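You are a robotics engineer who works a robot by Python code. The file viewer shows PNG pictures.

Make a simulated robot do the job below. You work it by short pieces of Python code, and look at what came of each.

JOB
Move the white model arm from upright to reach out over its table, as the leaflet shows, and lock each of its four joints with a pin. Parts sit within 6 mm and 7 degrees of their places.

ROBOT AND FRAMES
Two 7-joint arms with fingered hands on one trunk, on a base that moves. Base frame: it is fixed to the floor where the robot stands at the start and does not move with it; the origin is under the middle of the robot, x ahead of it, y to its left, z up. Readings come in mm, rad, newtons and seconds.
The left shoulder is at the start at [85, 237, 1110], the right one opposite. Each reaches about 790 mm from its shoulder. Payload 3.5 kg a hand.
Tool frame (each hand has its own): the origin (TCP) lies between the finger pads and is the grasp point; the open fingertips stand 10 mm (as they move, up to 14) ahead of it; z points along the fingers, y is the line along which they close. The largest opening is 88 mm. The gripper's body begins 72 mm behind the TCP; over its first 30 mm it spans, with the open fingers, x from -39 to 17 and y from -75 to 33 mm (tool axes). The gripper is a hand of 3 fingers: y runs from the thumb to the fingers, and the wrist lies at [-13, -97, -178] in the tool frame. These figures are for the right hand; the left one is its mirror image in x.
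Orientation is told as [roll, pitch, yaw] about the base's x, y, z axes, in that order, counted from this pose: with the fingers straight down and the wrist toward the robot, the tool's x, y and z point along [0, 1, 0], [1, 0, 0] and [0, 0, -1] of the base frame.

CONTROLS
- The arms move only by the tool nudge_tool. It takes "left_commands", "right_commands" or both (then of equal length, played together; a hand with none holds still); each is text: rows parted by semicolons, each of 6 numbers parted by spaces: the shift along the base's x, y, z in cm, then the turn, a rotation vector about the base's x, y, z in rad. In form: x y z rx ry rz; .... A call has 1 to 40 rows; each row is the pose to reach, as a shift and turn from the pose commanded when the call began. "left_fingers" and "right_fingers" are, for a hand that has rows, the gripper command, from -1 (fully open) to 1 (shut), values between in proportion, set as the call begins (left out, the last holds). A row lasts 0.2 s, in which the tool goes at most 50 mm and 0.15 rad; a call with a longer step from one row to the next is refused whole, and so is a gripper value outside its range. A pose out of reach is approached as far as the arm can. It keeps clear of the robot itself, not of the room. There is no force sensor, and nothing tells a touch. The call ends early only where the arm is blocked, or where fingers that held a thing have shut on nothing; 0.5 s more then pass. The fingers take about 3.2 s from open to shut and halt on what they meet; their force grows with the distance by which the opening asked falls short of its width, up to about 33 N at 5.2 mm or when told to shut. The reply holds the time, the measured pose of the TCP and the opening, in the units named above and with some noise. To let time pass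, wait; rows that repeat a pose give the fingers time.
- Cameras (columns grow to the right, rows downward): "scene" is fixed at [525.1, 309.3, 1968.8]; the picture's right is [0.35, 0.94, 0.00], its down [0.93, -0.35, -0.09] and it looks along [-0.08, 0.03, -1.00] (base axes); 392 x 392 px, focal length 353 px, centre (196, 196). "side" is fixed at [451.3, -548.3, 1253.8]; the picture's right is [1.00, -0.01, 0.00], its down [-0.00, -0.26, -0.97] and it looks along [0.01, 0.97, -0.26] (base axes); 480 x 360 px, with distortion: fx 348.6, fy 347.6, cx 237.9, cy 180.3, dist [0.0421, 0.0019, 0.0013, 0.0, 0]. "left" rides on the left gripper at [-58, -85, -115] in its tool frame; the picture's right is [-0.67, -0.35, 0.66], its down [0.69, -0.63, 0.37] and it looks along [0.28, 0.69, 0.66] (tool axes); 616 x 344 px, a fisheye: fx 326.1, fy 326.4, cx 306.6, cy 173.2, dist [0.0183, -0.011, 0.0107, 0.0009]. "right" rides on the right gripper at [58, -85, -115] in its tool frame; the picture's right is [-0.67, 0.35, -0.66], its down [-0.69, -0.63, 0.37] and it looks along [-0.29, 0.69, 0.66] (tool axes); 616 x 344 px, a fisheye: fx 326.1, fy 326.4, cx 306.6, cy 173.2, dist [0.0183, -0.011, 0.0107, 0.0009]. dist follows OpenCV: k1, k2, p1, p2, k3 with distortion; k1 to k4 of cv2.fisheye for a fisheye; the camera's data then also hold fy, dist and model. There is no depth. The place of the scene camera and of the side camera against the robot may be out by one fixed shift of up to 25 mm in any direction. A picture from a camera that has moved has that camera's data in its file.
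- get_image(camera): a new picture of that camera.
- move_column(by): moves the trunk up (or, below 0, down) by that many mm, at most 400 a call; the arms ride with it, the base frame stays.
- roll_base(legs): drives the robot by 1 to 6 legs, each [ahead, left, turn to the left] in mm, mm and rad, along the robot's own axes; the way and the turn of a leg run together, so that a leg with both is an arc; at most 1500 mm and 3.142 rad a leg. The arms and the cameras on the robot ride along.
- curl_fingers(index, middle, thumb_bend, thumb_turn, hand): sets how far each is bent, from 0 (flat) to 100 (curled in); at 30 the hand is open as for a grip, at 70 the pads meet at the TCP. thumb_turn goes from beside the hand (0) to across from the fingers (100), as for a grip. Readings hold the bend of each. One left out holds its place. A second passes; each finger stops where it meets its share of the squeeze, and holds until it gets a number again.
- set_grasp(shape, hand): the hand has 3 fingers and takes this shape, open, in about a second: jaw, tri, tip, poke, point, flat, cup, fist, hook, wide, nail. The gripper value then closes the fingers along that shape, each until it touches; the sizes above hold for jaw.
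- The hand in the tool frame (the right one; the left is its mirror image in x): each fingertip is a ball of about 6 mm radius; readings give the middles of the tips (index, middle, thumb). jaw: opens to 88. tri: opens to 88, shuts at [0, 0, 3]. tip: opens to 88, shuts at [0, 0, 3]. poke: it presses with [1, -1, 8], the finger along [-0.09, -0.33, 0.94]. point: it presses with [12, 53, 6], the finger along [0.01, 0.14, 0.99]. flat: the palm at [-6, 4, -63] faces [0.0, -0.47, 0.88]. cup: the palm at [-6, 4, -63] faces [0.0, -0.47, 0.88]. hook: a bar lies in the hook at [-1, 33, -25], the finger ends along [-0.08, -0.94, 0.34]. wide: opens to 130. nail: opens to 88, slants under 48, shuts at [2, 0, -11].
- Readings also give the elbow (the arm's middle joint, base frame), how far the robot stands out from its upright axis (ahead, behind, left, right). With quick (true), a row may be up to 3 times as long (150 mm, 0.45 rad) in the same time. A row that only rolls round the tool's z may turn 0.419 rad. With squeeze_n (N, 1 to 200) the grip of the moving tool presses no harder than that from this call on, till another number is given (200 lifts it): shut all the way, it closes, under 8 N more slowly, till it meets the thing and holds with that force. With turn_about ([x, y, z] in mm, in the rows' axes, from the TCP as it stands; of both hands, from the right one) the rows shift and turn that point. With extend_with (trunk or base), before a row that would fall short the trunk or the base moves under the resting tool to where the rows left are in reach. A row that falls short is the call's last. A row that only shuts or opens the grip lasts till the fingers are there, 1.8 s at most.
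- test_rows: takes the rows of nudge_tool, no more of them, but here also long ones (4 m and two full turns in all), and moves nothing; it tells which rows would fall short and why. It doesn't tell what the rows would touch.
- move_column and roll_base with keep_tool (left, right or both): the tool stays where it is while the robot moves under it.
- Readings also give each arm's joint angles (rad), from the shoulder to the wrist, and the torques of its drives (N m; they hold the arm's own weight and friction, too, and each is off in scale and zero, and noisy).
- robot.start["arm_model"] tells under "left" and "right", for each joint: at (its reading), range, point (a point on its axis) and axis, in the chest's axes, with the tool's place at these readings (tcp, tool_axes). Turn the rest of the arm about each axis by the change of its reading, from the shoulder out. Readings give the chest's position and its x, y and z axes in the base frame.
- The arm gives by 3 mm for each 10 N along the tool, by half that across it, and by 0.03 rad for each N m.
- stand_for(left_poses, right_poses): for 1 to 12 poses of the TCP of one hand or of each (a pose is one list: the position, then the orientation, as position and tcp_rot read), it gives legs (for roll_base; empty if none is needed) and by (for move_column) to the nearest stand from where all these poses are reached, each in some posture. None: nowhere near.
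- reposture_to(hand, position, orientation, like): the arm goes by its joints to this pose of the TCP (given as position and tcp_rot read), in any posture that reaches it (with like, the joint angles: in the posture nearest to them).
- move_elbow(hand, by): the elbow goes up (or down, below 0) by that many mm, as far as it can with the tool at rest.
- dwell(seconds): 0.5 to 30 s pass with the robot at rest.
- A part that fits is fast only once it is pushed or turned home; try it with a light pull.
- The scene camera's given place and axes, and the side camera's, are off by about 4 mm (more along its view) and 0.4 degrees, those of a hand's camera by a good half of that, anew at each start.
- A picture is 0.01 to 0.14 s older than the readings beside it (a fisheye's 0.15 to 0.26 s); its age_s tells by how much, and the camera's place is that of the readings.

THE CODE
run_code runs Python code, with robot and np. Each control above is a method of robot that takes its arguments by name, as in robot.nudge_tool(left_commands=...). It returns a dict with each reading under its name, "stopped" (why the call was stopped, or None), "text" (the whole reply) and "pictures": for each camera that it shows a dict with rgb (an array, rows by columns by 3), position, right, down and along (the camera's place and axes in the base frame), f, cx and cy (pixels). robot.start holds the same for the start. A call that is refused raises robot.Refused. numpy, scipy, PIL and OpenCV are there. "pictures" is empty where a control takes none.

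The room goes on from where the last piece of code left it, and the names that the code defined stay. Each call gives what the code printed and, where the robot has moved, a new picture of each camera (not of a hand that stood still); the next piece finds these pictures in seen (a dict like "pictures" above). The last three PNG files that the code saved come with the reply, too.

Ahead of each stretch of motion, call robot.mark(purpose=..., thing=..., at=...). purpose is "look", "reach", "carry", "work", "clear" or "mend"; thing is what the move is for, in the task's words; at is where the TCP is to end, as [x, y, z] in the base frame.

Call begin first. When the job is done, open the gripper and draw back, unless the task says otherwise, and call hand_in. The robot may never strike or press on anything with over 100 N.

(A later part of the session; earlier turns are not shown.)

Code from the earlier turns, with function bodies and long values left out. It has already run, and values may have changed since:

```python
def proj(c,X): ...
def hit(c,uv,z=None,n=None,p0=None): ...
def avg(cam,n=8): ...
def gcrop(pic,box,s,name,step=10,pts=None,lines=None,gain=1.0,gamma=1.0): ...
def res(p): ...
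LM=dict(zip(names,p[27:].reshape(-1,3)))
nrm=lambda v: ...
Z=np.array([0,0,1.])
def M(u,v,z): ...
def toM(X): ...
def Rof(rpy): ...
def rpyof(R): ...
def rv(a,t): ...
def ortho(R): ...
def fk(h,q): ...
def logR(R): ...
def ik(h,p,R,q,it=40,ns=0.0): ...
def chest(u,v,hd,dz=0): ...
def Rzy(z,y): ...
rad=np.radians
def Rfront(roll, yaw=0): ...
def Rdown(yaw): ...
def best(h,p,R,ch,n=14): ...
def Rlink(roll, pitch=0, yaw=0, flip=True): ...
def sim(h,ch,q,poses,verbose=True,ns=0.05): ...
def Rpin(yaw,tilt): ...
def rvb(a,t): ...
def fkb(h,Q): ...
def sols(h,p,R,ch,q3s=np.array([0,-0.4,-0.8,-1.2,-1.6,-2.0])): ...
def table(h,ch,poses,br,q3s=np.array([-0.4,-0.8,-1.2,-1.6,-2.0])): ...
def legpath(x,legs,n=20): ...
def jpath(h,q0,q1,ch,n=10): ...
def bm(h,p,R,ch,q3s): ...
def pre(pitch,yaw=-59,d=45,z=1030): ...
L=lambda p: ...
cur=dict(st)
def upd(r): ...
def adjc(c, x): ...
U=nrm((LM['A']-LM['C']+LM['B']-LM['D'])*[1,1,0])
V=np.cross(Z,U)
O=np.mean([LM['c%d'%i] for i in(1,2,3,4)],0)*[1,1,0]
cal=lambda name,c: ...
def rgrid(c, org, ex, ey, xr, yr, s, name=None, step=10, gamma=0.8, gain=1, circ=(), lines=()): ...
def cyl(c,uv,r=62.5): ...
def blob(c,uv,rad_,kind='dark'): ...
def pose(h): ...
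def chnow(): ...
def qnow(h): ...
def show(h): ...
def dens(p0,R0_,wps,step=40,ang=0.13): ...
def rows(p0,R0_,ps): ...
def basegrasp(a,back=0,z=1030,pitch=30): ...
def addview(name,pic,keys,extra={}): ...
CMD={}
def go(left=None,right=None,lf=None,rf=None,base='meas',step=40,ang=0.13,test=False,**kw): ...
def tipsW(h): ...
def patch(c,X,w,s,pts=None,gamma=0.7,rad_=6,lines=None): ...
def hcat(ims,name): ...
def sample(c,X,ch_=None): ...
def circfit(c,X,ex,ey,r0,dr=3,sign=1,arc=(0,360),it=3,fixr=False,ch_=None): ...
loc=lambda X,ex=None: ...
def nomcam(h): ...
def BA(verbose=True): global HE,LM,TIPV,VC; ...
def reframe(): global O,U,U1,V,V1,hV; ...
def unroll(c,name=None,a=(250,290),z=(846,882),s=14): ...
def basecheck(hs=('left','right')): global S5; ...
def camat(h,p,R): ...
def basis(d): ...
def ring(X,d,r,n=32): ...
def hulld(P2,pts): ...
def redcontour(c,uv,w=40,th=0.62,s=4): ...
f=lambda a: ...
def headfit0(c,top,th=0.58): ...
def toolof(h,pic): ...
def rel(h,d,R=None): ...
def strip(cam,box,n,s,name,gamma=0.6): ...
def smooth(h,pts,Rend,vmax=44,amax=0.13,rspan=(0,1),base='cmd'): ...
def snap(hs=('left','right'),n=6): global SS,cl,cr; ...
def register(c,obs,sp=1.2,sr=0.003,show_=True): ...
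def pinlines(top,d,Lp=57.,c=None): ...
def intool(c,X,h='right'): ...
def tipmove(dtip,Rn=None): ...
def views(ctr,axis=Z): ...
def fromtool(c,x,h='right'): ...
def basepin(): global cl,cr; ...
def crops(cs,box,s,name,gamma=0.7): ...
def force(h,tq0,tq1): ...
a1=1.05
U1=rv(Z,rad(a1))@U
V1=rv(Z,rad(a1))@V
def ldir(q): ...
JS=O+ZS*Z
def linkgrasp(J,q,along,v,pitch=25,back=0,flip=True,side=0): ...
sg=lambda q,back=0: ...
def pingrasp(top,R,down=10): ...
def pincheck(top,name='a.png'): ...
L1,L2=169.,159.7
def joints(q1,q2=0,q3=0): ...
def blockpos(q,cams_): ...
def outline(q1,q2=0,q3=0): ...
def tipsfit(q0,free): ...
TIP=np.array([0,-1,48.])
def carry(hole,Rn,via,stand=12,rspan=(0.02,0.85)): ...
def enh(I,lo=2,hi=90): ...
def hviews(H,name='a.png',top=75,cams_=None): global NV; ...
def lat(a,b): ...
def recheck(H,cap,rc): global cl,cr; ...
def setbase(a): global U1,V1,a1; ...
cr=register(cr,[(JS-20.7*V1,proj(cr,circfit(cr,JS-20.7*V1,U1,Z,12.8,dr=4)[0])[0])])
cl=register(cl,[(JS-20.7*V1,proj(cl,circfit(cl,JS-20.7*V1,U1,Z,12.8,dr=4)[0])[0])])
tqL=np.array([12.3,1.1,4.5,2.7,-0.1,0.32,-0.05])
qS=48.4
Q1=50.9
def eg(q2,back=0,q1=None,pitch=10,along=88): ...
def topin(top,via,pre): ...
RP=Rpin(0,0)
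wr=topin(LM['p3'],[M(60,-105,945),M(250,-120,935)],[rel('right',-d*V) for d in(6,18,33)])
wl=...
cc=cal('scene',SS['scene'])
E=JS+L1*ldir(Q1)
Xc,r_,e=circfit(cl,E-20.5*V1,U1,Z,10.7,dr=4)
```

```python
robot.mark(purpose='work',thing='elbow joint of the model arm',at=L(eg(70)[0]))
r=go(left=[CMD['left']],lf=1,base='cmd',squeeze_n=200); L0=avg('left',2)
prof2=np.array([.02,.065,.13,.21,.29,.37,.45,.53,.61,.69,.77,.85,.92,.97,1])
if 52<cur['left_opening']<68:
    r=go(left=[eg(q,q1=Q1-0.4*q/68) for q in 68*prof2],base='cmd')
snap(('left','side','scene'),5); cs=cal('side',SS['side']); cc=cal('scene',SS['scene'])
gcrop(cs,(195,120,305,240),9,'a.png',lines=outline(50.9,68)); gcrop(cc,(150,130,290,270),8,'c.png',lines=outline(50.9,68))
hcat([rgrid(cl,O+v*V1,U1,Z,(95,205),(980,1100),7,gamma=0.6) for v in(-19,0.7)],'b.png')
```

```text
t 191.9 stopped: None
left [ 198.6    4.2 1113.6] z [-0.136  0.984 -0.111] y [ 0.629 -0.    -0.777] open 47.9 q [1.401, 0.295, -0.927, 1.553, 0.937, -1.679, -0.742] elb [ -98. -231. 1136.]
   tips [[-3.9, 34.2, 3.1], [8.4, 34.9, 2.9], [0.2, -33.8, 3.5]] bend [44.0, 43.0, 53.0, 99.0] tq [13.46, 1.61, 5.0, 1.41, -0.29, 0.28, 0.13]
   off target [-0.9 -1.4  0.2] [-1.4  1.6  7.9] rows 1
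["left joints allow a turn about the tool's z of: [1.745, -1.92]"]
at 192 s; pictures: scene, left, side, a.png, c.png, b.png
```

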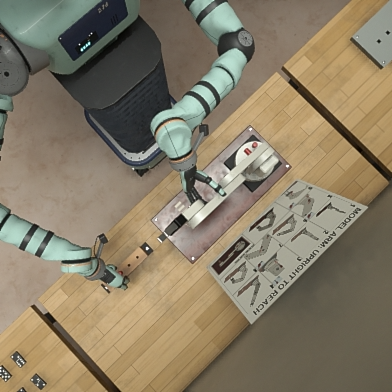

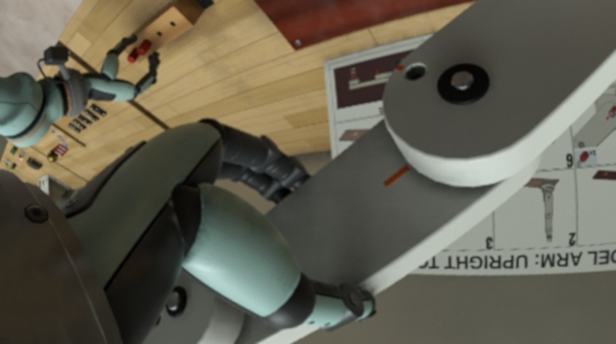

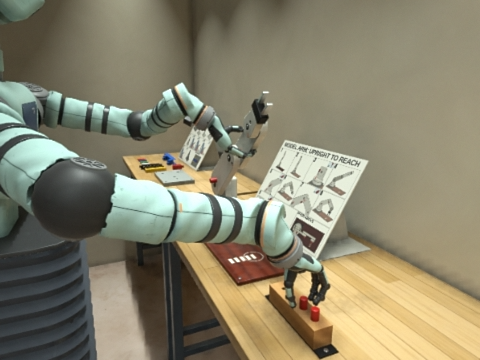

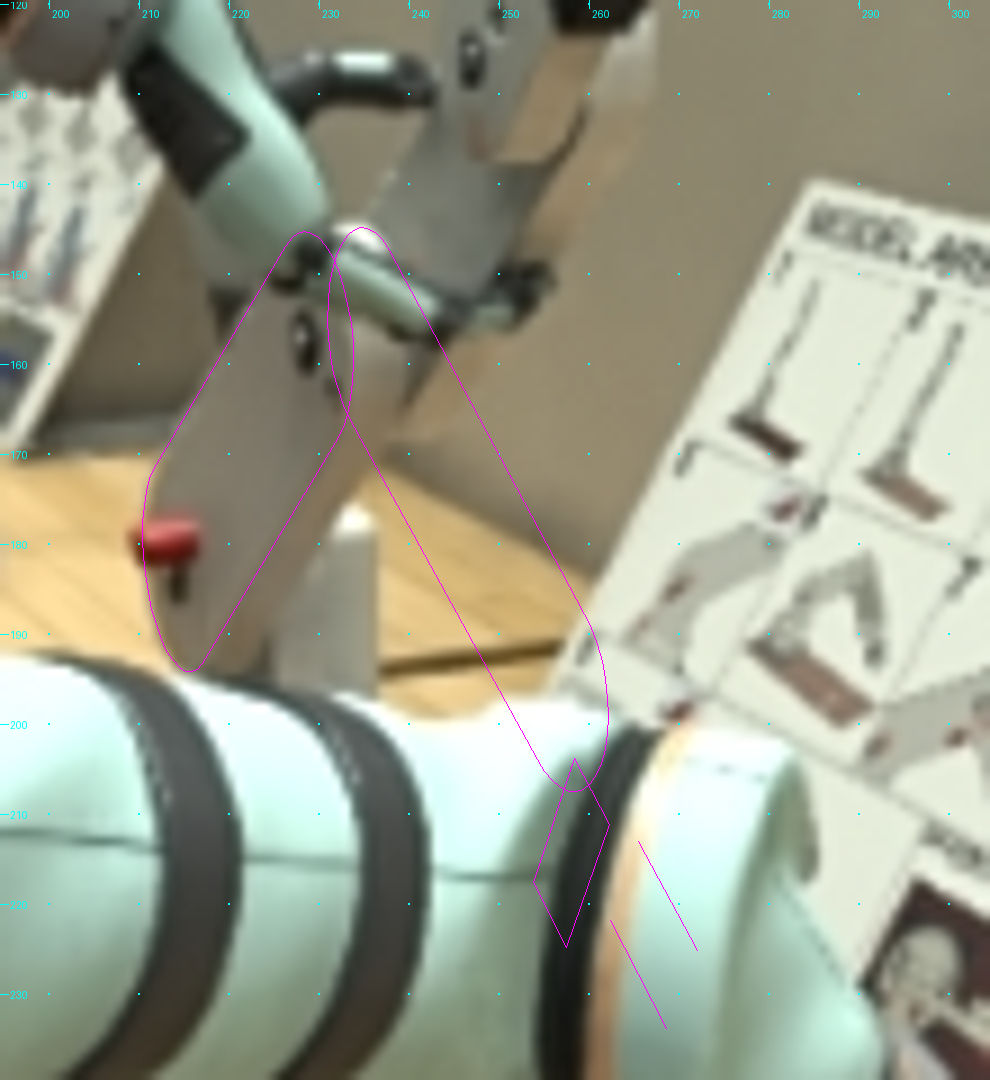

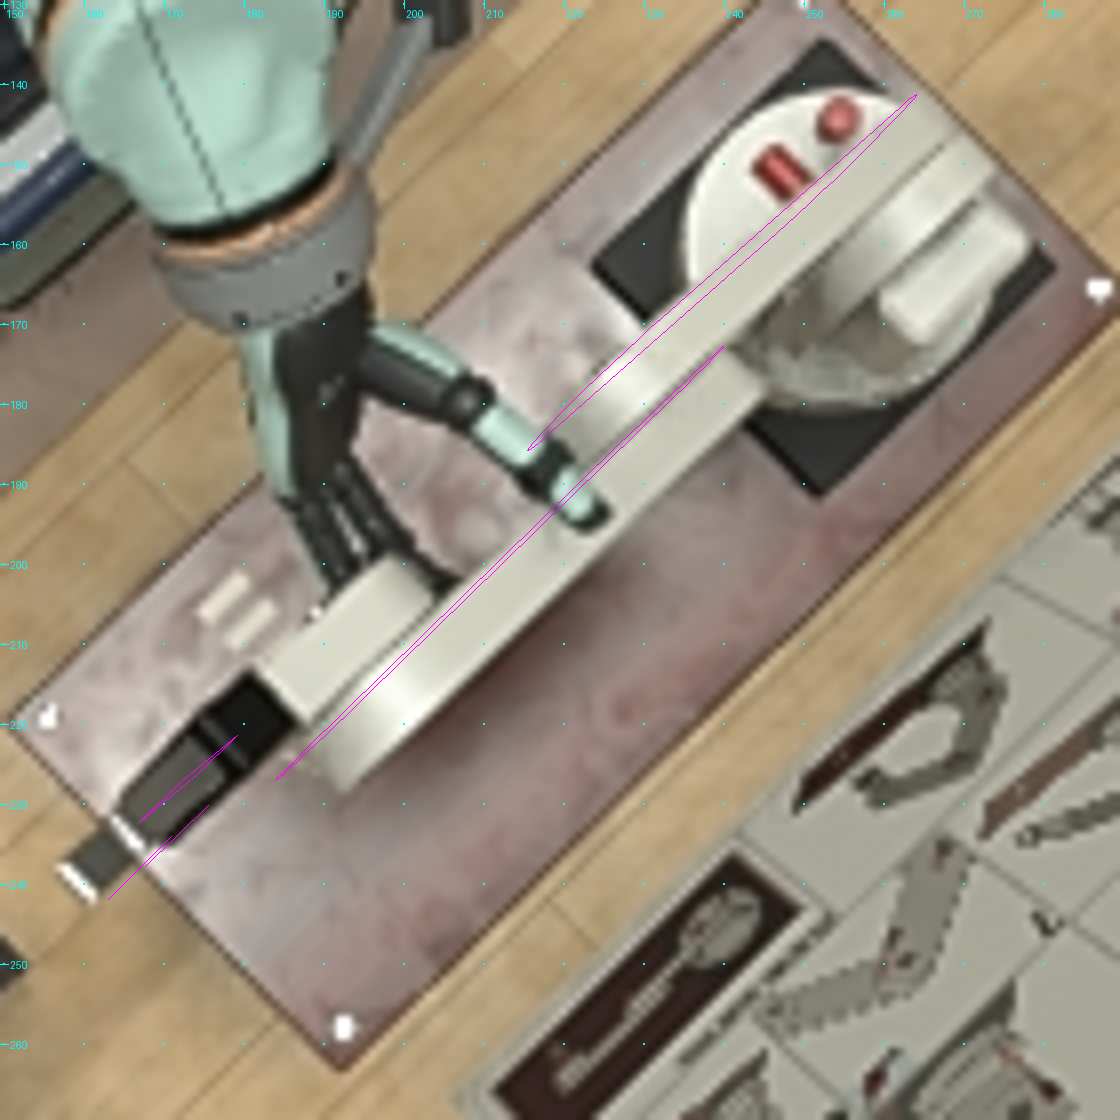

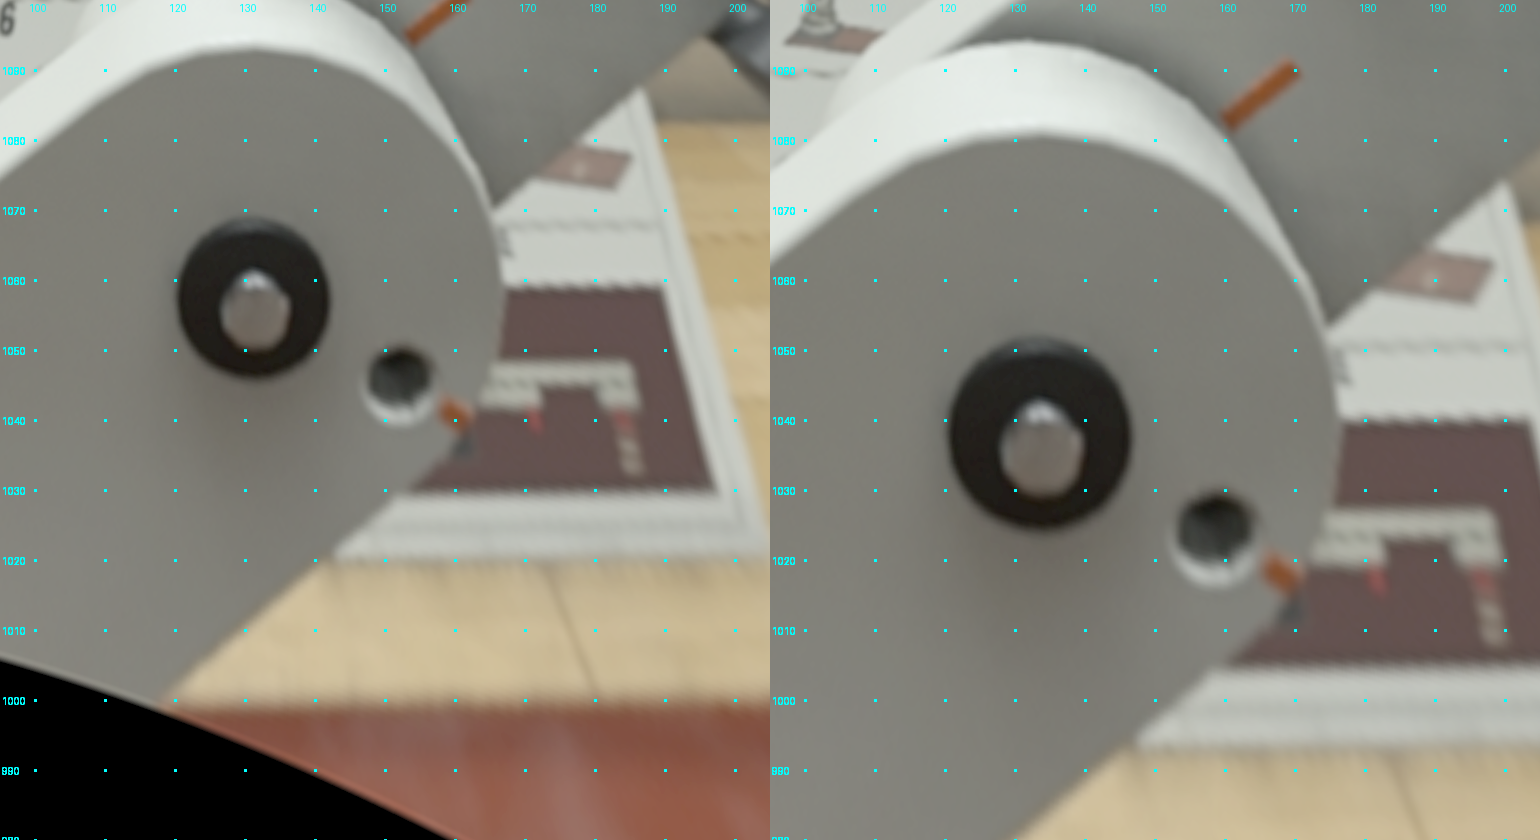

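```python
r=go(left=[eg(q,q1=Q1-0.4*q/68) for q in 68*prof2],base='cmd')
snap(('left','side','scene'),5); cs=cal('side',SS['side']); cc=cal('scene',SS['scene'])
gcrop(cs,(195,120,305,240),9,'a.png',lines=outline(50.9,68)); gcrop(cc,(150,130,290,270),8,'c.png',lines=outline(50.9,68))
hcat([rgrid(cl,O+v*V1,U1,Z,(95,205),(990,1100),7,gamma=0.6) for v in(-19,0.7)],'b.png')
```

```text
t 195.3 stopped: None
left [ 212.3    3.7 1014.6] z [-0.146  0.985  0.09 ] y [-0.468  0.012 -0.883] open 46.5 q [1.618, -0.098, -1.52, 0.881, 1.197, -2.016, -1.101] elb [  27. -270. 1154.]
   tips [[-3.9, 34.2, 3.1], [10.7, 34.8, 3.0], [1.3, -34.1, 2.2]] bend [44.0, 44.0, 58.0, 100.0] tq [14.43, 7.81, 3.34, -2.87, -1.34, -2.35, -0.05]
   off target [ 4.5 -1.9 -2.2] [ 8.7 -9.8 -1. ] rows 15
["left joints allow a turn about the tool's z of: [0.175, -3.491]"]
at 195 s; pictures: scene, left, side, a.png, c.png, b.png
```

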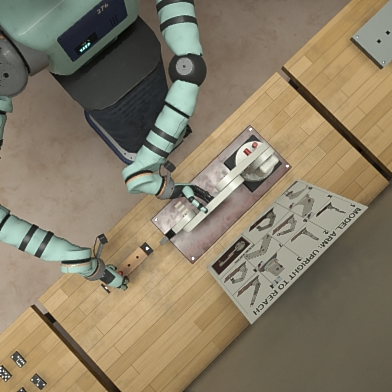

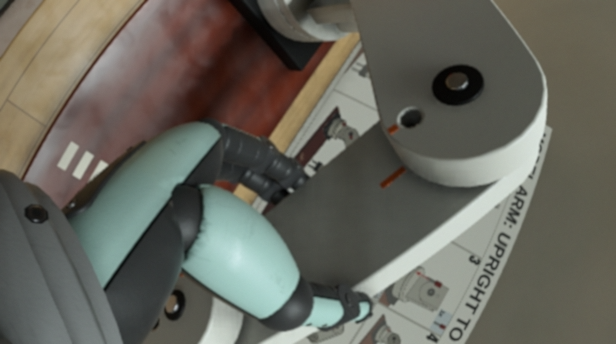

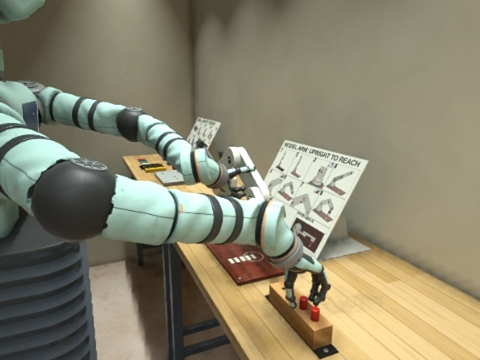

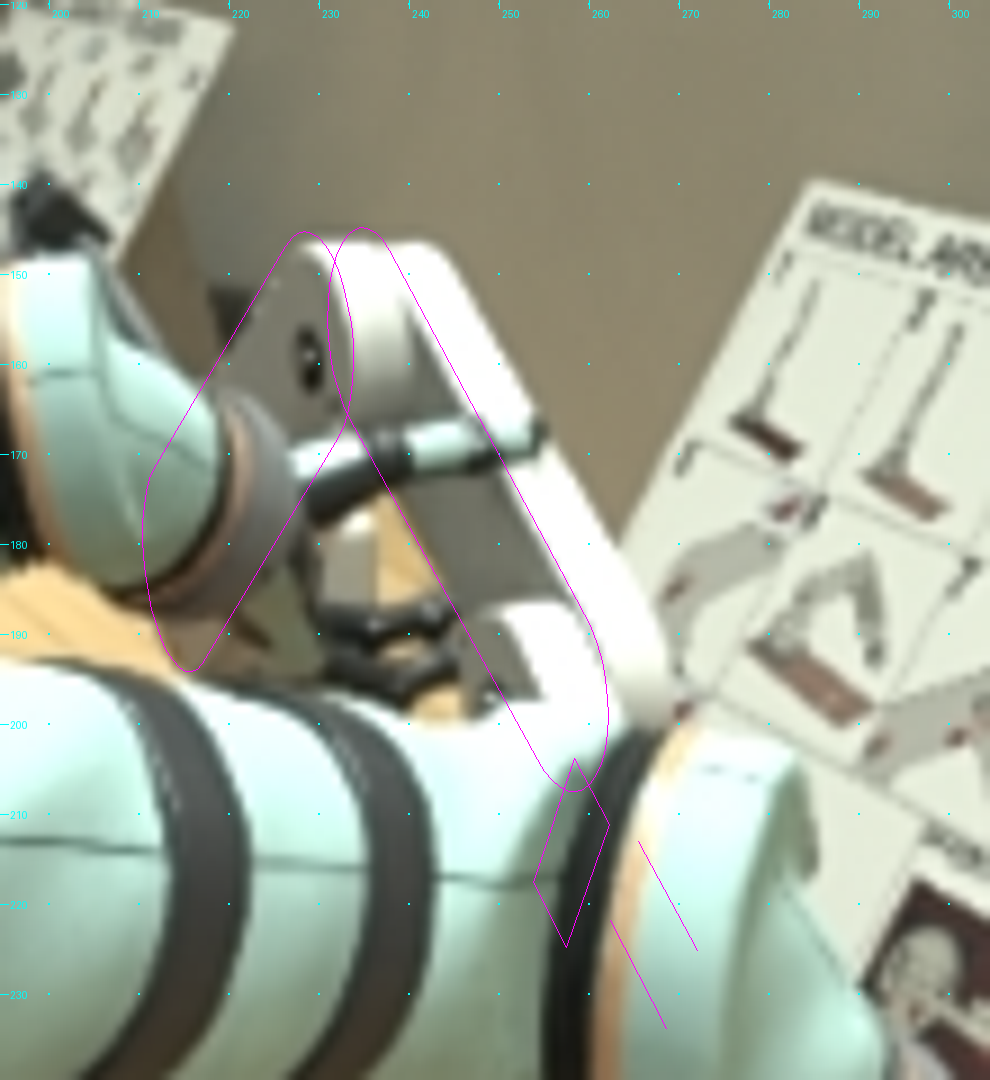

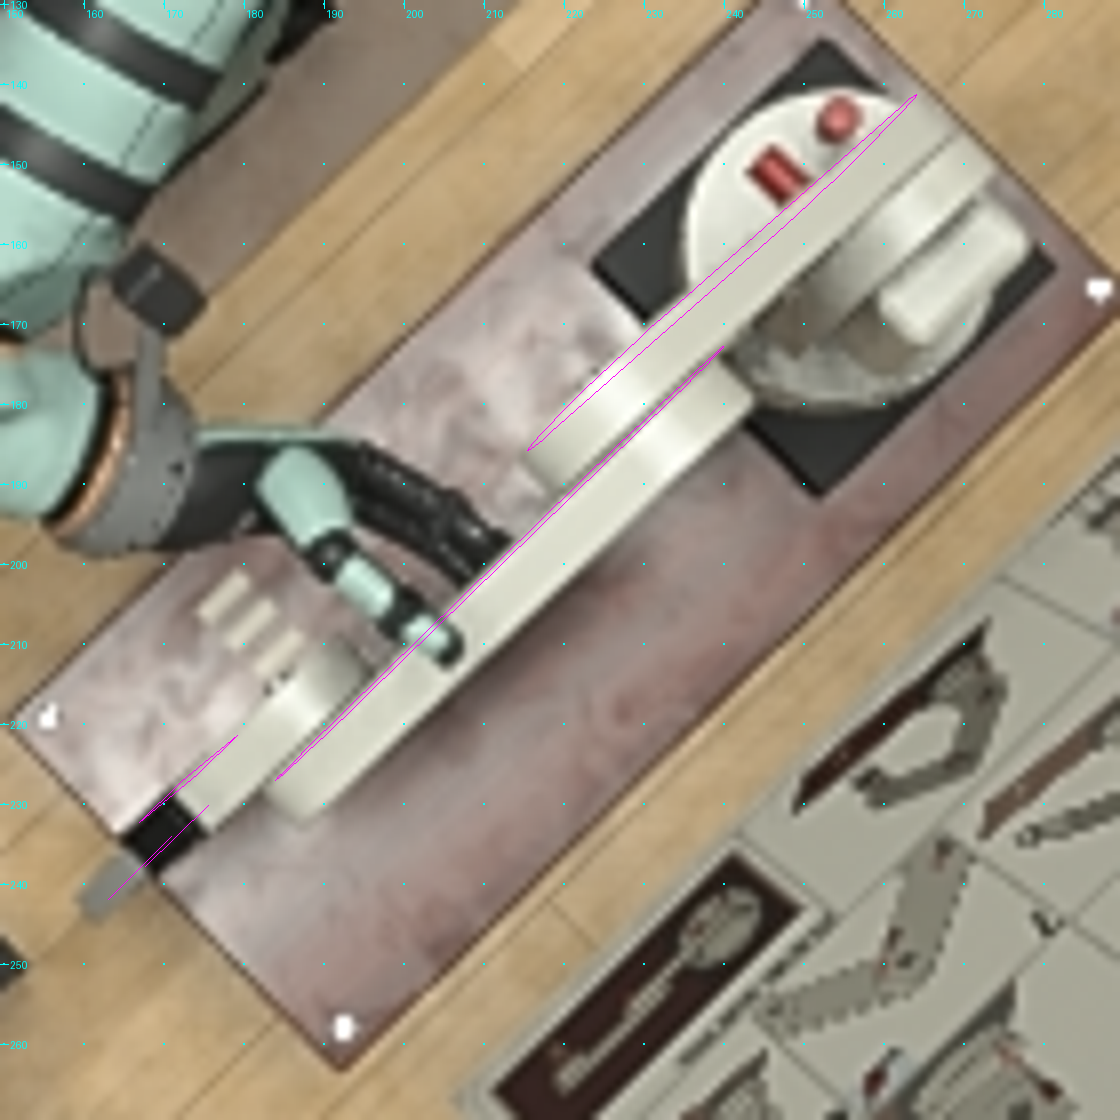

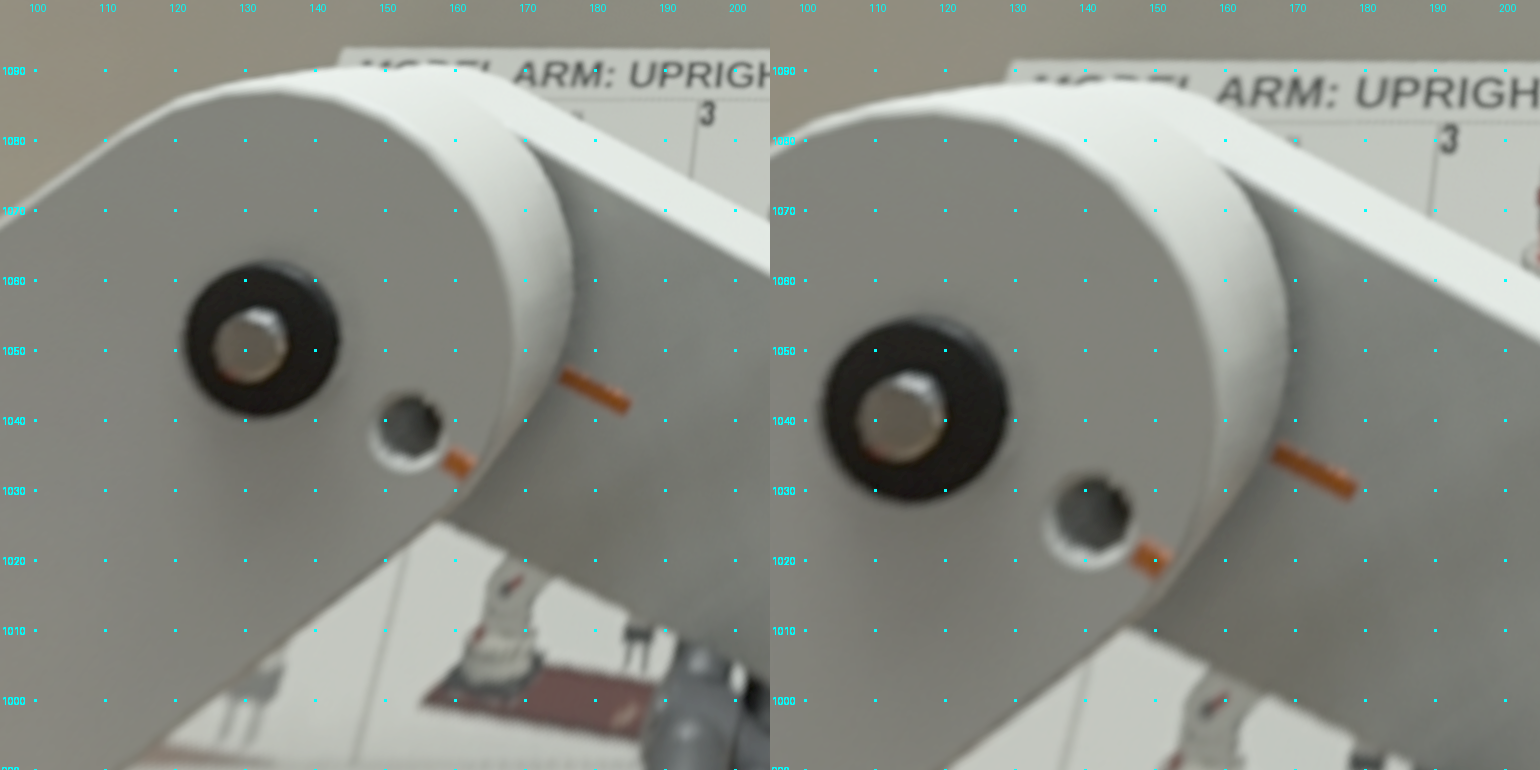

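```python
def ang(d): return np.degrees(np.arctan2(d@U1,d@Z))
def elbowmeas(pic=True):
    global cs,Em
    snap(('left','side'),5); cs=cal('side',SS['side'])
    g=hit(cl,(459,85),n=V1,p0=O-20.3*V1); Xc,r_,e=circfit(cl,g,U1,Z,11,dr=4.5); Em=Xc+20.3*V1
    q1=ang(Em-JS); m1=hit(cl,blob(cl,proj(cl,Em+33*ldir(q1+70)-19*V1)[0],8,'red'),n=V1,p0=O-19*V1); m2=hit(cl,blob(cl,(393,177),19,'red'),n=V1,p0=O+0.7*V1)
    us=blob(cs,proj(cs,Xc)[0],4.5,'dark'); qq=np.linspace(46,56,101); vv=np.array([proj(cs,JS+L1*ldir(q)-20.3*V1)[0][1] for q in qq])
    print('elbow',loc(Em),'r %.2f'%r_,'q1 %.2f'%q1,'L1 %.1f'%np.linalg.norm(Em-JS),'upper mark %.2f'%ang(m1-Em),'fore mark %.2f'%ang(m2-Em),'q1 side %.2f'%np.interp(us[1],vv,qq),'hand %.2f'%(ang(pose('left')[1][:,1])%360-90))
    if pic: hcat([rgrid(cl,O+v*V1,U1,Z,(105,195),(1010,1100),7,gamma=0.6) for v in(-19,0.7)],'b.png')
elbowmeas(False)
setbase(0)
r=go(left=[eg(69.3,q1=50),eg(70.6,q1=49.4)],base='cmd'); elbowmeas()
```

```text
elbow [ 133.4  1052.14] r 11.05 q1 52.91 L1 167.2 upper mark 123.89 fore mark 116.22 q1 side 53.71 hand 117.95
t 196.1 stopped: None
left [ 209.5    6.  1013.4] z [-0.148  0.985  0.09 ] y [-0.488  0.006 -0.873] open 46.5 q [1.618, -0.099, -1.524, 0.873, 1.201, -2.023, -1.121] elb [  30. -271. 1155.]
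   tips [[-3.9, 34.2, 3.1], [10.7, 34.8, 3.0], [1.3, -34.1, 2.2]] bend [43.0, 43.0, 59.0, 100.0] tq [15.6, 8.43, 3.33, -3.54, -1.72, -2.67, -0.14]
   off target [ 5.  -1.  -3.9] [  5.2 -13.8  -3.2] rows 2
["left joints allow a turn about the tool's z of: [0.175, -3.665]"]
elbow [ 133.71 1055.86] r 10.90 q1 51.97 L1 169.7 upper mark 123.74 fore mark 117.91 q1 side 53.34 hand 119.21
at 196 s; pictures: scene, side, b.png
```

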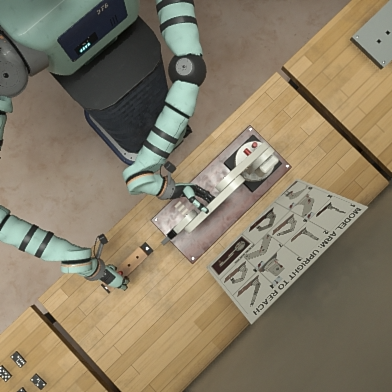

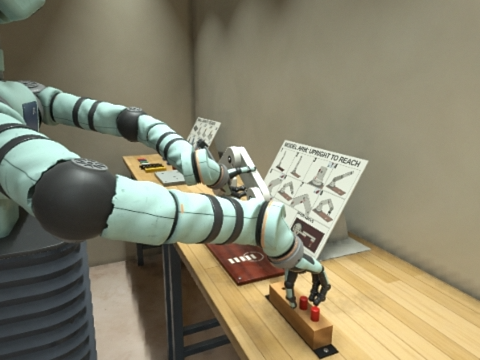

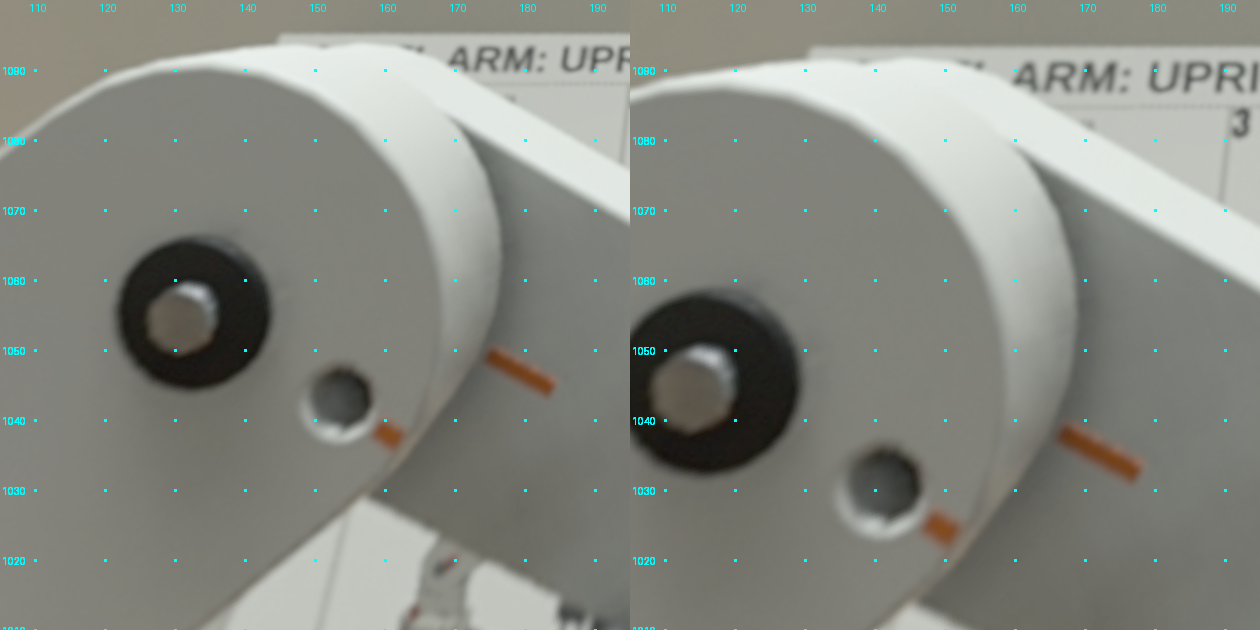

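```python
print('side row at 50.94:',proj(cs,JS+L1*ldir(50.94)-20.3*V1))
r=go(left=[eg(f-q,q1=q) for q,f in[(48.6,120.5),(47.8,121),(47.1,121.5)]],base='cmd'); elbowmeas()
```

```text
side row at 50.94: [[229.0774 157.4283]]
t 197.1 stopped: None
left [ 204.2    5.4 1017.9] z [-0.145  0.985  0.09 ] y [-0.51   0.004 -0.86 ] open 46.5 q [1.616, -0.075, -1.524, 0.908, 1.213, -2.059, -1.117] elb [  25. -265. 1154.]
   tips [[-3.9, 34.2, 3.1], [10.7, 34.8, 3.0], [1.3, -34.1, 2.2]] bend [44.0, 43.0, 58.0, 100.0] tq [14.87, 9.31, 3.62, -3.07, -1.52, -2.52, -0.06]
   off target [ 5.3 -1.6 -2.5] [  1.8 -14.   -4.3] rows 3
["left joints allow a turn about the tool's z of: [0.175, -3.665]"]
elbow [ 128.1  1060.88] r 11.07 q1 49.46 L1 168.6 upper mark 120.40 fore mark 119.79 q1 side 50.44 hand 120.70
at 197 s; pictures: scene, left, side, b.png
```

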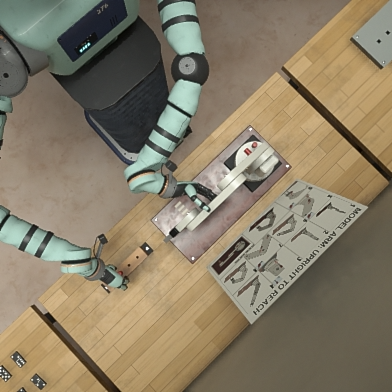

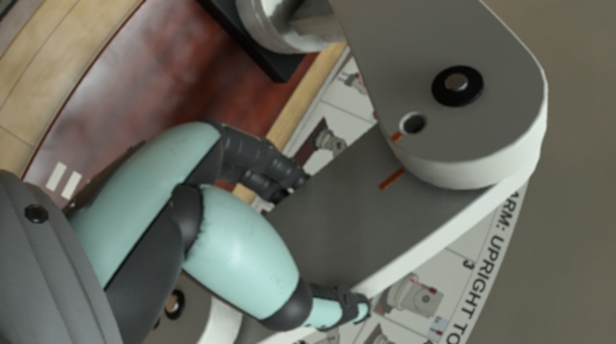

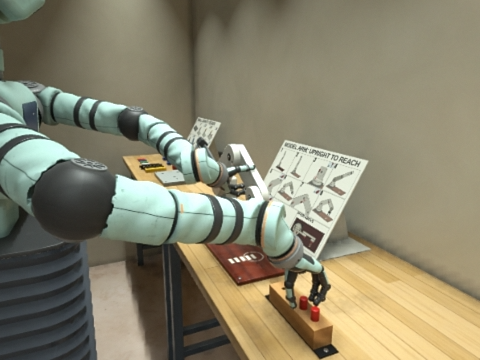

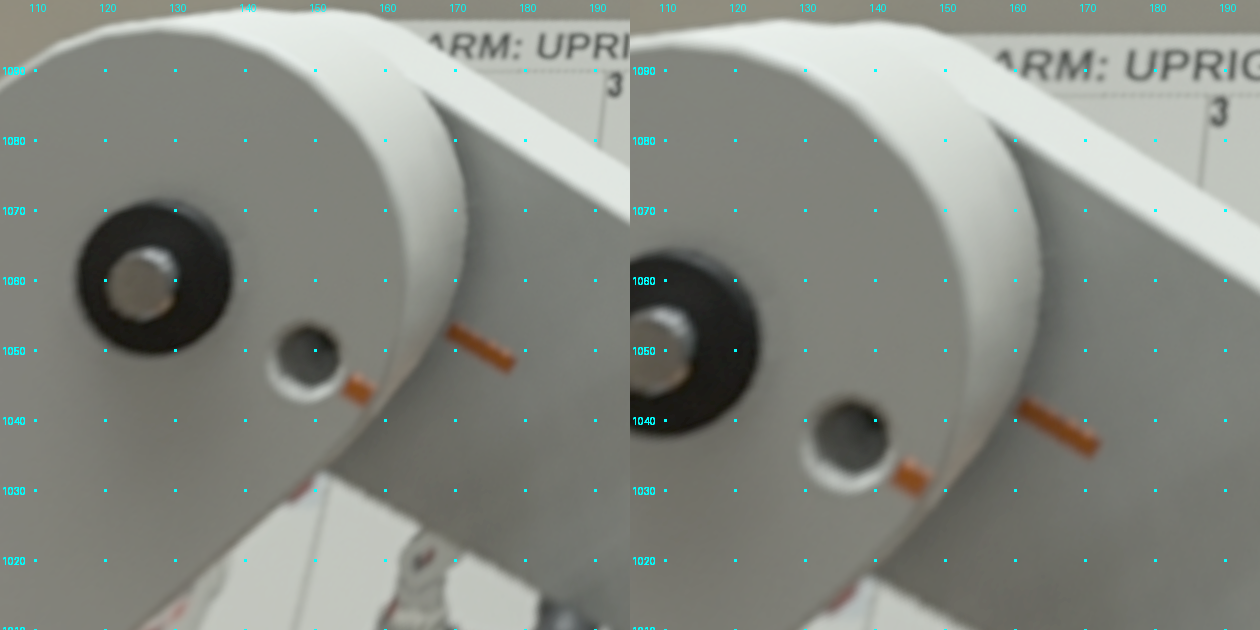

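```python
r=go(left=[rel('left',4.2*ldir(120),rv(V,-rad(0.5))@CMD['left'][1])],base='cmd')
robot.mark(purpose='reach',thing='third pin',at=L(CMD['right'][0]))
r=go(right=[CMD['right']],rf=1,base='cmd',squeeze_n=10)
strip('right',(245,185,345,285),5,5,'a.png'); elbowmeas(); show('left')
Q1=49.9; E=JS+L1*ldir(Q1); HE3=E+23.7*ldir(Q1+70)-19*V1; print(toM(HE3))
for roll in(15,45,70,90):
    RS=Rfront(roll,a1); wr=carry(HE3,RS,[M(520,-60,925),M(300,-130,900),M(150,-120,930),M(135,-100,1000)],rspan=(0.02,0.7))
    print(roll,end=' '); go(right=wr+[(HE3+36*V1-RS@TIP,RS)],base='cmd',ang=0.15,test=True)
```

```text
t 197.7 stopped: None
left [ 203.7    5.  1017.1] z [-0.15   0.984  0.096] y [-0.512  0.006 -0.859] open 46.5 q [1.616, -0.098, -1.525, 0.871, 1.204, -2.047, -1.126] elb [  26. -268. 1155.]
   tips [[-5.2, 35.2, 3.4], [10.2, 35.0, 2.7], [1.3, -34.1, 2.2]] bend [44.0, 43.0, 59.0, 100.0] tq [15.24, 5.84, 3.34, -1.48, -1.46, -1.57, -0.14]
   off target [ 1.3 -2.  -1.2] [ 7.5 -3.3  1.1] rows 1
["left joints allow a turn about the tool's z of: [0.175, -3.665]"]
t 199.5 stopped: None
right [547.6 -39.4 857.3] z [-0.003 -0.004 -1.   ] y [-0.     1.    -0.004] open 7.7 q [0.815, 1.237, -0.983, 1.421, 1.318, -0.766, 0.684] elb [ 611. -409. 1127.]
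   tips [[4.6, 8.7, 3.6], [-8.9, 9.0, 3.4], [0.0, -13.1, 2.9]] bend [67.0, 67.0, 65.0, 100.0] tq [9.82, 10.33, 4.95, 1.09, -0.04, 0.1, 0.06]
   off target [1.2 1.1 0.6] [-4.   3.   0.3] rows 1
["right joints allow a turn about the tool's z of: [2.269, -1.222]"]
elbow [ 130.22 1061.69] r 11.01 q1 49.71 L1 170.7 upper mark 120.39 fore mark 120.23 q1 side 50.25 hand 120.93
left [ 205.1    6.9 1016.3] z [-0.153  0.983  0.098] y [-0.514  0.005 -0.858] open 46.6 q [1.616, -0.099, -1.525, 0.866, 1.204, -2.047, -1.129] elb [  28. -269. 1155.]
   tips [[-5.2, 35.2, 3.4], [10.2, 35.0, 2.7], [0.9, -33.3, 1.5]] bend [43.0, 43.0, 55.0, 100.0] tq [16.44, 5.14, 3.89, -1.9, -1.85, -1.86, -0.06]
[ 149.8  -19.  1048.3]
15 28 rows: right hand would fall short: row 26, 27, 28 (row 26: the arm would meet the other arm; short by 20.0 mm and 0.0 rad; the last pose is in reach with the trunk moved by 50.0 mm; with extend_with the robot looks for a place from which the rows are in reach)
right fingertips at the last pose, as now bent (base frame): [[441.0, 422.0, 1047.0], [441.0, 418.0, 1060.0], [449.0, 401.0, 1046.0]]
45 26 rows: every row is in reach
right fingertips at the last pose, as now bent (base frame): [[441.0, 422.0, 1053.0], [444.0, 412.0, 1062.0], [448.0, 404.0, 1040.0]]
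70 25 rows: every row is in reach
right fingertips at the last pose, as now bent (base frame): [[442.0, 420.0, 1057.0], [446.0, 407.0, 1061.0], [446.0, 408.0, 1038.0]]
90 25 rows: every row is in reach
right fingertips at the last pose, as now bent (base frame): [[443.0, 417.0, 1059.0], [448.0, 404.0, 1059.0], [444.0, 412.0, 1037.0]]
at 200 s; pictures: scene, right, side, a.png, b.png
```

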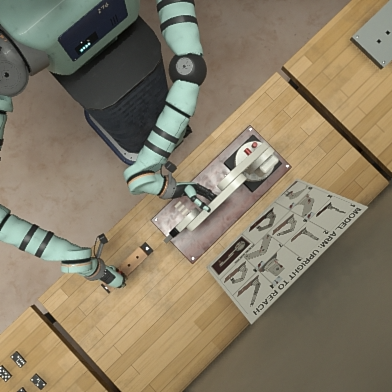

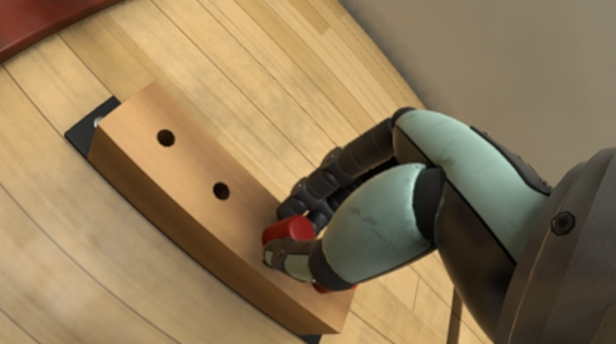

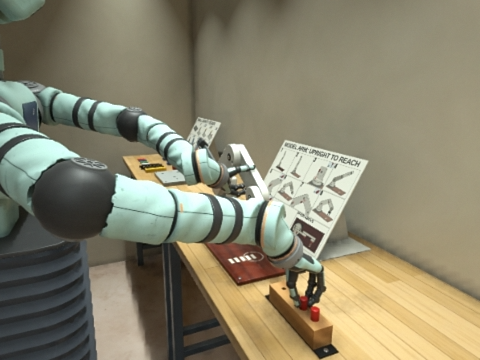

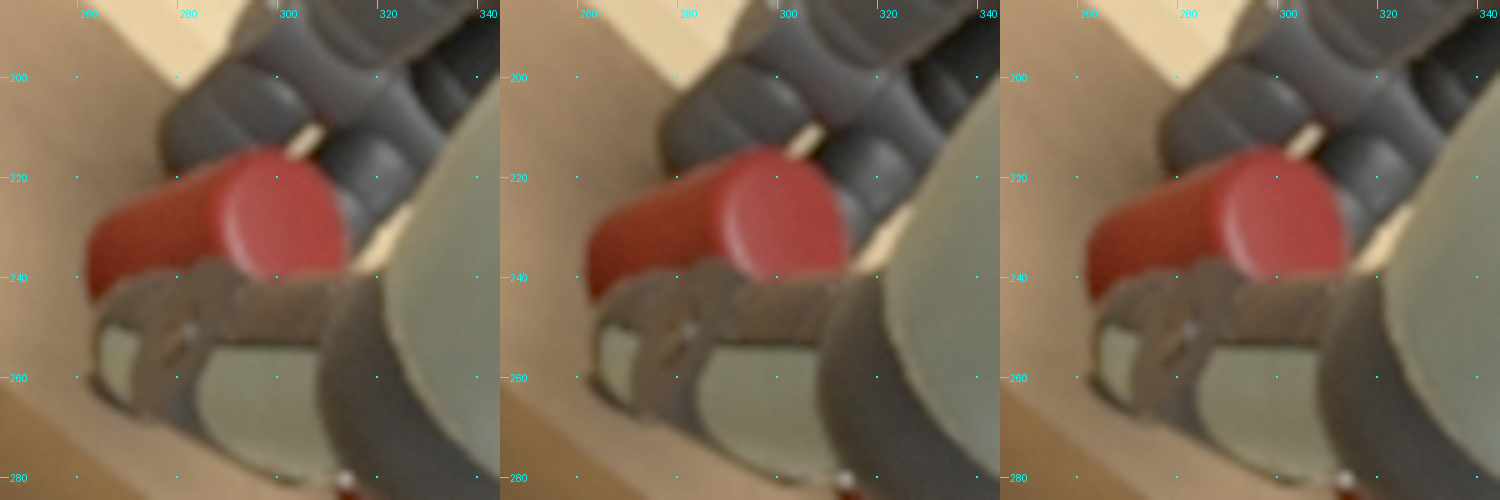

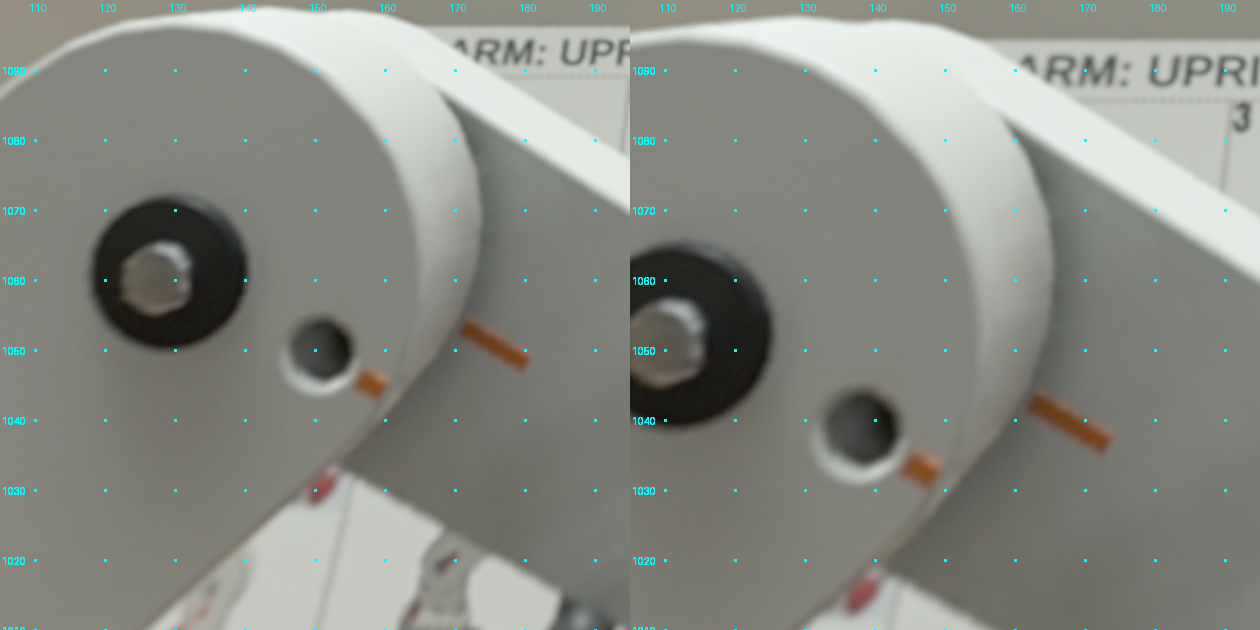

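```python
def caps(h,p,R,elb,w,pin=False):
    s=1 if h=='right' else -1; y=w/2+5
    C=[((4.6,y,3),(9,0.55*y+25,-32),7),((9,0.55*y+25,-32),(12,25,-68),8),((-9,y,3),(-14,0.55*y+25,-32),7),((-14,0.55*y+25,-32),(-17,25,-68),8),
       ((0,-y,3),(5,-0.5*y-18,-45),7),((5,-0.5*y-18,-45),(6,-25,-80),14),((5,18,-72),(0,-45,-105),14),((-13,18,-72),(-18,-45,-105),14),((-13,-57,-120),(-13,-70,-140),37),((-13,-97,-178),(-13,-97,-178),48),((58,-85,-115),(62,-95,-125),22),((58,-90,-120),(-13,-70,-135),8)]
    if pin: C.append(((0,0,-6),(0,0,46),5))
    out=[(p+R@(np.array(a)*[s,1,1]),p+R@(np.array(b)*[s,1,1]),r) for a,b,r in C]; out.append((out[9][0],elb,48))
    return np.array([np.r_[a+(b-a)*t,r,i] for i,(a,b,r) in enumerate(out) for t in np.linspace(0,1,max(2,int(np.linalg.norm(b-a)/8)))])
def modelpts(q1,q2,q3):
    E,Wr,B=joints(q1,q2,q3); T=B+50*ldir(q1+q2+q3); o=[]
    for A_,B_,ra,rb,q,v in[(JS,E,39,35,q1,-10),(E,Wr,35,30,q1+q2,10),(Wr,B,30,25,q1+q2+q3,-10),(B,T-15*ldir(q1+q2+q3),25,20,q1+q2+q3,-10)]:
        for t in np.linspace(0,1,14):
            for a in range(0,360,30): o.append(np.r_[A_+(B_-A_)*t+(ra+(rb-ra)*t-9)*ldir(a)+v*V1,11,0])
    return np.array(o)
def mind(A,B):
    d=np.linalg.norm(A[:,None,:3]-B[None,:,:3],axis=2)-A[:,None,3]-B[None,:,3]; i,j=np.unravel_index(d.argmin(),d.shape); return round(float(d.min())),int(A[i,4]),int(B[j,4])
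def clear(wr,qm,w=16,pin=True,wl=None,wleft=60,every=1):
    ch=chnow(); q=qnow('right'); ql=qnow('left'); MP=modelpts(*qm); Lc=caps('left',*pose('left'),np.array(cur['left_elbow']),wleft)
    for i,x in enumerate(wr):
        q,e=ik('right',ch[1].T@(x[0]-ch[0]),ch[1].T@x[1],q,12,0.01); Rc=caps('right',x[0],x[1],ch[1]@fk('right',q)[2][3]+ch[0],w,pin)
        if wl is not None:
            y=wl[min(i,len(wl)-1)]; ql,e=ik('left',ch[1].T@(y[0]-ch[0]),ch[1].T@y[1],ql,12,0.01); Lc=caps('left',y[0],y[1],ch[1]@fk('left',ql)[2][3]+ch[0],wleft)
        m=toM(Rc[:,:3]); ov=m[:,1]+Rc[:,3]>-168
        if i%every==0 or i==len(wr)-1: print(i,toM(x[0]).round(),'left',mind(Rc,Lc),'model',mind(Rc,MP)[:2],'bench',round((m[ov,2]-Rc[ov,3]).min()-803),q.round(1),('L-model',mind(Lc,MP)[:2]) if wl is not None else '')
RS=Rfront(70,a1); wr=carry(HE3,RS,[M(520,-62,918),M(300,-135,895),M(150,-125,930),M(128,-100,1000)],rspan=(0.02,0.7))
clear(wr[4:]+[(HE3+36*V1-RS@TIP,RS)],(Q1,70,0))
```

```text
0 [546. -41. 900.] left (130, 10, 9) model (156, 10) bench 46 [ 0.9  1.3 -1.   1.5  1.4 -0.8  0.7] 
1 [536. -50. 909.] left (117, 10, 9) model (148, 1) bench 55 [ 0.9  1.3 -1.   1.6  1.3 -0.9  0.8] 
2 [515. -65. 918.] left (96, 10, 9) model (129, 1) bench 64 [ 0.8  1.4 -0.9  1.7  1.1 -0.8  1. ] 
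3 [487. -79. 916.] left (79, 10, 9) model (107, 1) bench 63 [ 0.7  1.4 -0.9  1.9  0.8 -0.8  1.2] 
4 [461. -92. 913.] left (76, 10, 9) model (91, 1) bench 62 [ 0.6  1.4 -0.8  2.   0.5 -0.9  1.4] 
5 [ 436. -103.  910.] left (82, 10, 9) model (83, 1) bench 60 [ 0.4  1.3 -0.8  2.1  0.3 -0.9  1.5] 
6 [ 411. -113.  906.] left (87, 6, 9) model (82, 1) bench 59 [ 0.3  1.2 -0.7  2.1  0.  -1.   1.6] 
7 [ 386. -121.  902.] left (73, 6, 9) model (85, 0) bench 59 [ 0.3  1.1 -0.7  2.2 -0.2 -1.   1.7] 
8 [ 362. -127.  899.] left (66, 6, 9) model (85, 12) bench 60 [ 0.2  1.  -0.8  2.1 -0.5 -1.   1.7] 
9 [ 337. -132.  897.] left (66, 6, 9) model (84, 12) bench 62 [ 0.2  0.9 -0.8  2.1 -0.8 -1.   1.8] 
10 [ 313. -135.  895.] left (69, 7, 9) model (87, 12) bench 65 [ 0.2  0.8 -0.8  2.  -1.  -1.   1.9] 
11 [ 287. -135.  895.] left (73, 3, 8) model (88, 12) bench 70 [ 0.2  0.7 -0.9  1.9 -1.2 -1.1  2. ] 
12 [ 256. -134.  898.] left (72, 3, 8) model (90, 12) bench 75 [ 0.2  0.6 -1.   1.8 -1.4 -1.1  2.1] 
13 [ 220. -133.  904.] left (75, 2, 7) model (91, 12) bench 69 [ 0.3  0.5 -1.   1.7 -1.5 -1.2  2.1] 
14 [ 181. -130.  914.] left (67, 12, 3) model (100, 12) bench 74 [ 0.4  0.4 -1.1  1.6 -1.6 -1.3  2.2] 
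15 [ 146. -123.  935.] left (61, 12, 1) model (88, 12) bench 93 [ 0.4  0.3 -1.1  1.6 -1.6 -1.3  2.1] 
16 [ 132. -111.  972.] left (47, 12, 1) model (53, 12) bench 129 [ 0.5  0.3 -1.   1.6 -1.5 -1.2  2. ] 
17 [ 129.  -96. 1010.] left (38, 7, 12) model (26, 12) bench 168 [ 0.5  0.3 -1.   1.7 -1.5 -1.1  1.8] 
18 [ 140.  -85. 1037.] left (20, 7, 12) model (13, 12) bench 148 [ 0.5  0.4 -0.9  1.8 -1.4 -1.   1.8] 
19 [ 150.  -79. 1049.] left (12, 7, 12) model (7, 12) bench 160 [ 0.5  0.4 -0.9  1.8 -1.4 -1.   1.7] 
20 [ 150.  -31. 1049.] left (28, 8, 12) model (-11, 12) bench 111 [ 0.6  0.4 -0.9  1.7 -1.4 -1.   1.8]
at 200 s; pictures: none, as the robot has not moved
```

```python
TIP=np.array([0,0,49.]); wr=carry(HE3,RS,[M(520,-62,918),M(300,-135,895),M(150,-122,930),M(128,-96,1000)],stand=10,rspan=(0.02,0.7))
robot.mark(purpose='carry',thing='third pin, to the elbow joint',at=L(HE3+35*V1-RS@TIP))
uL=proj(cl,O+150.6*U1+1049.4*Z-19*V1)[0]; print(uL)
r=go(right=wr,base='cmd',ang=0.15)
snap()
X=np.array([fromtool(cr,TIP),HE3]); gcrop(cr,(190,180,340,310),8,'a.png',pts=X,gamma=0.7); gcrop(cl,(340,0,500,160),7,'b.png',pts=X,gamma=0.7)
```

```text
[416.3408 120.8342]
t 204.8 stopped: None
right [ 151.2  -76.8 1049. ] z [ 0.     1.    -0.005] y [-0.34   0.005  0.94 ] open 7.1 q [0.541, 0.401, -0.909, 1.831, -1.349, -1.018, 1.733] elb [ 435. -408.  941.]
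   tips [[5.8, 9.4, 3.9], [-9.8, 8.7, 2.4], [1.1, -11.7, 1.6]] bend [67.0, 68.0, 65.0, 100.0] tq [8.39, 0.24, 2.79, 4.55, -0.33, -0.36, 0.09]
   off target [1.4 1.2 0.7] [-4.7  2.3 -0.5] rows 24
["right joints allow a turn about the tool's z of: [1.047, -0.524]"]
at 205 s; pictures: scene, right, side, a.png, b.png
```

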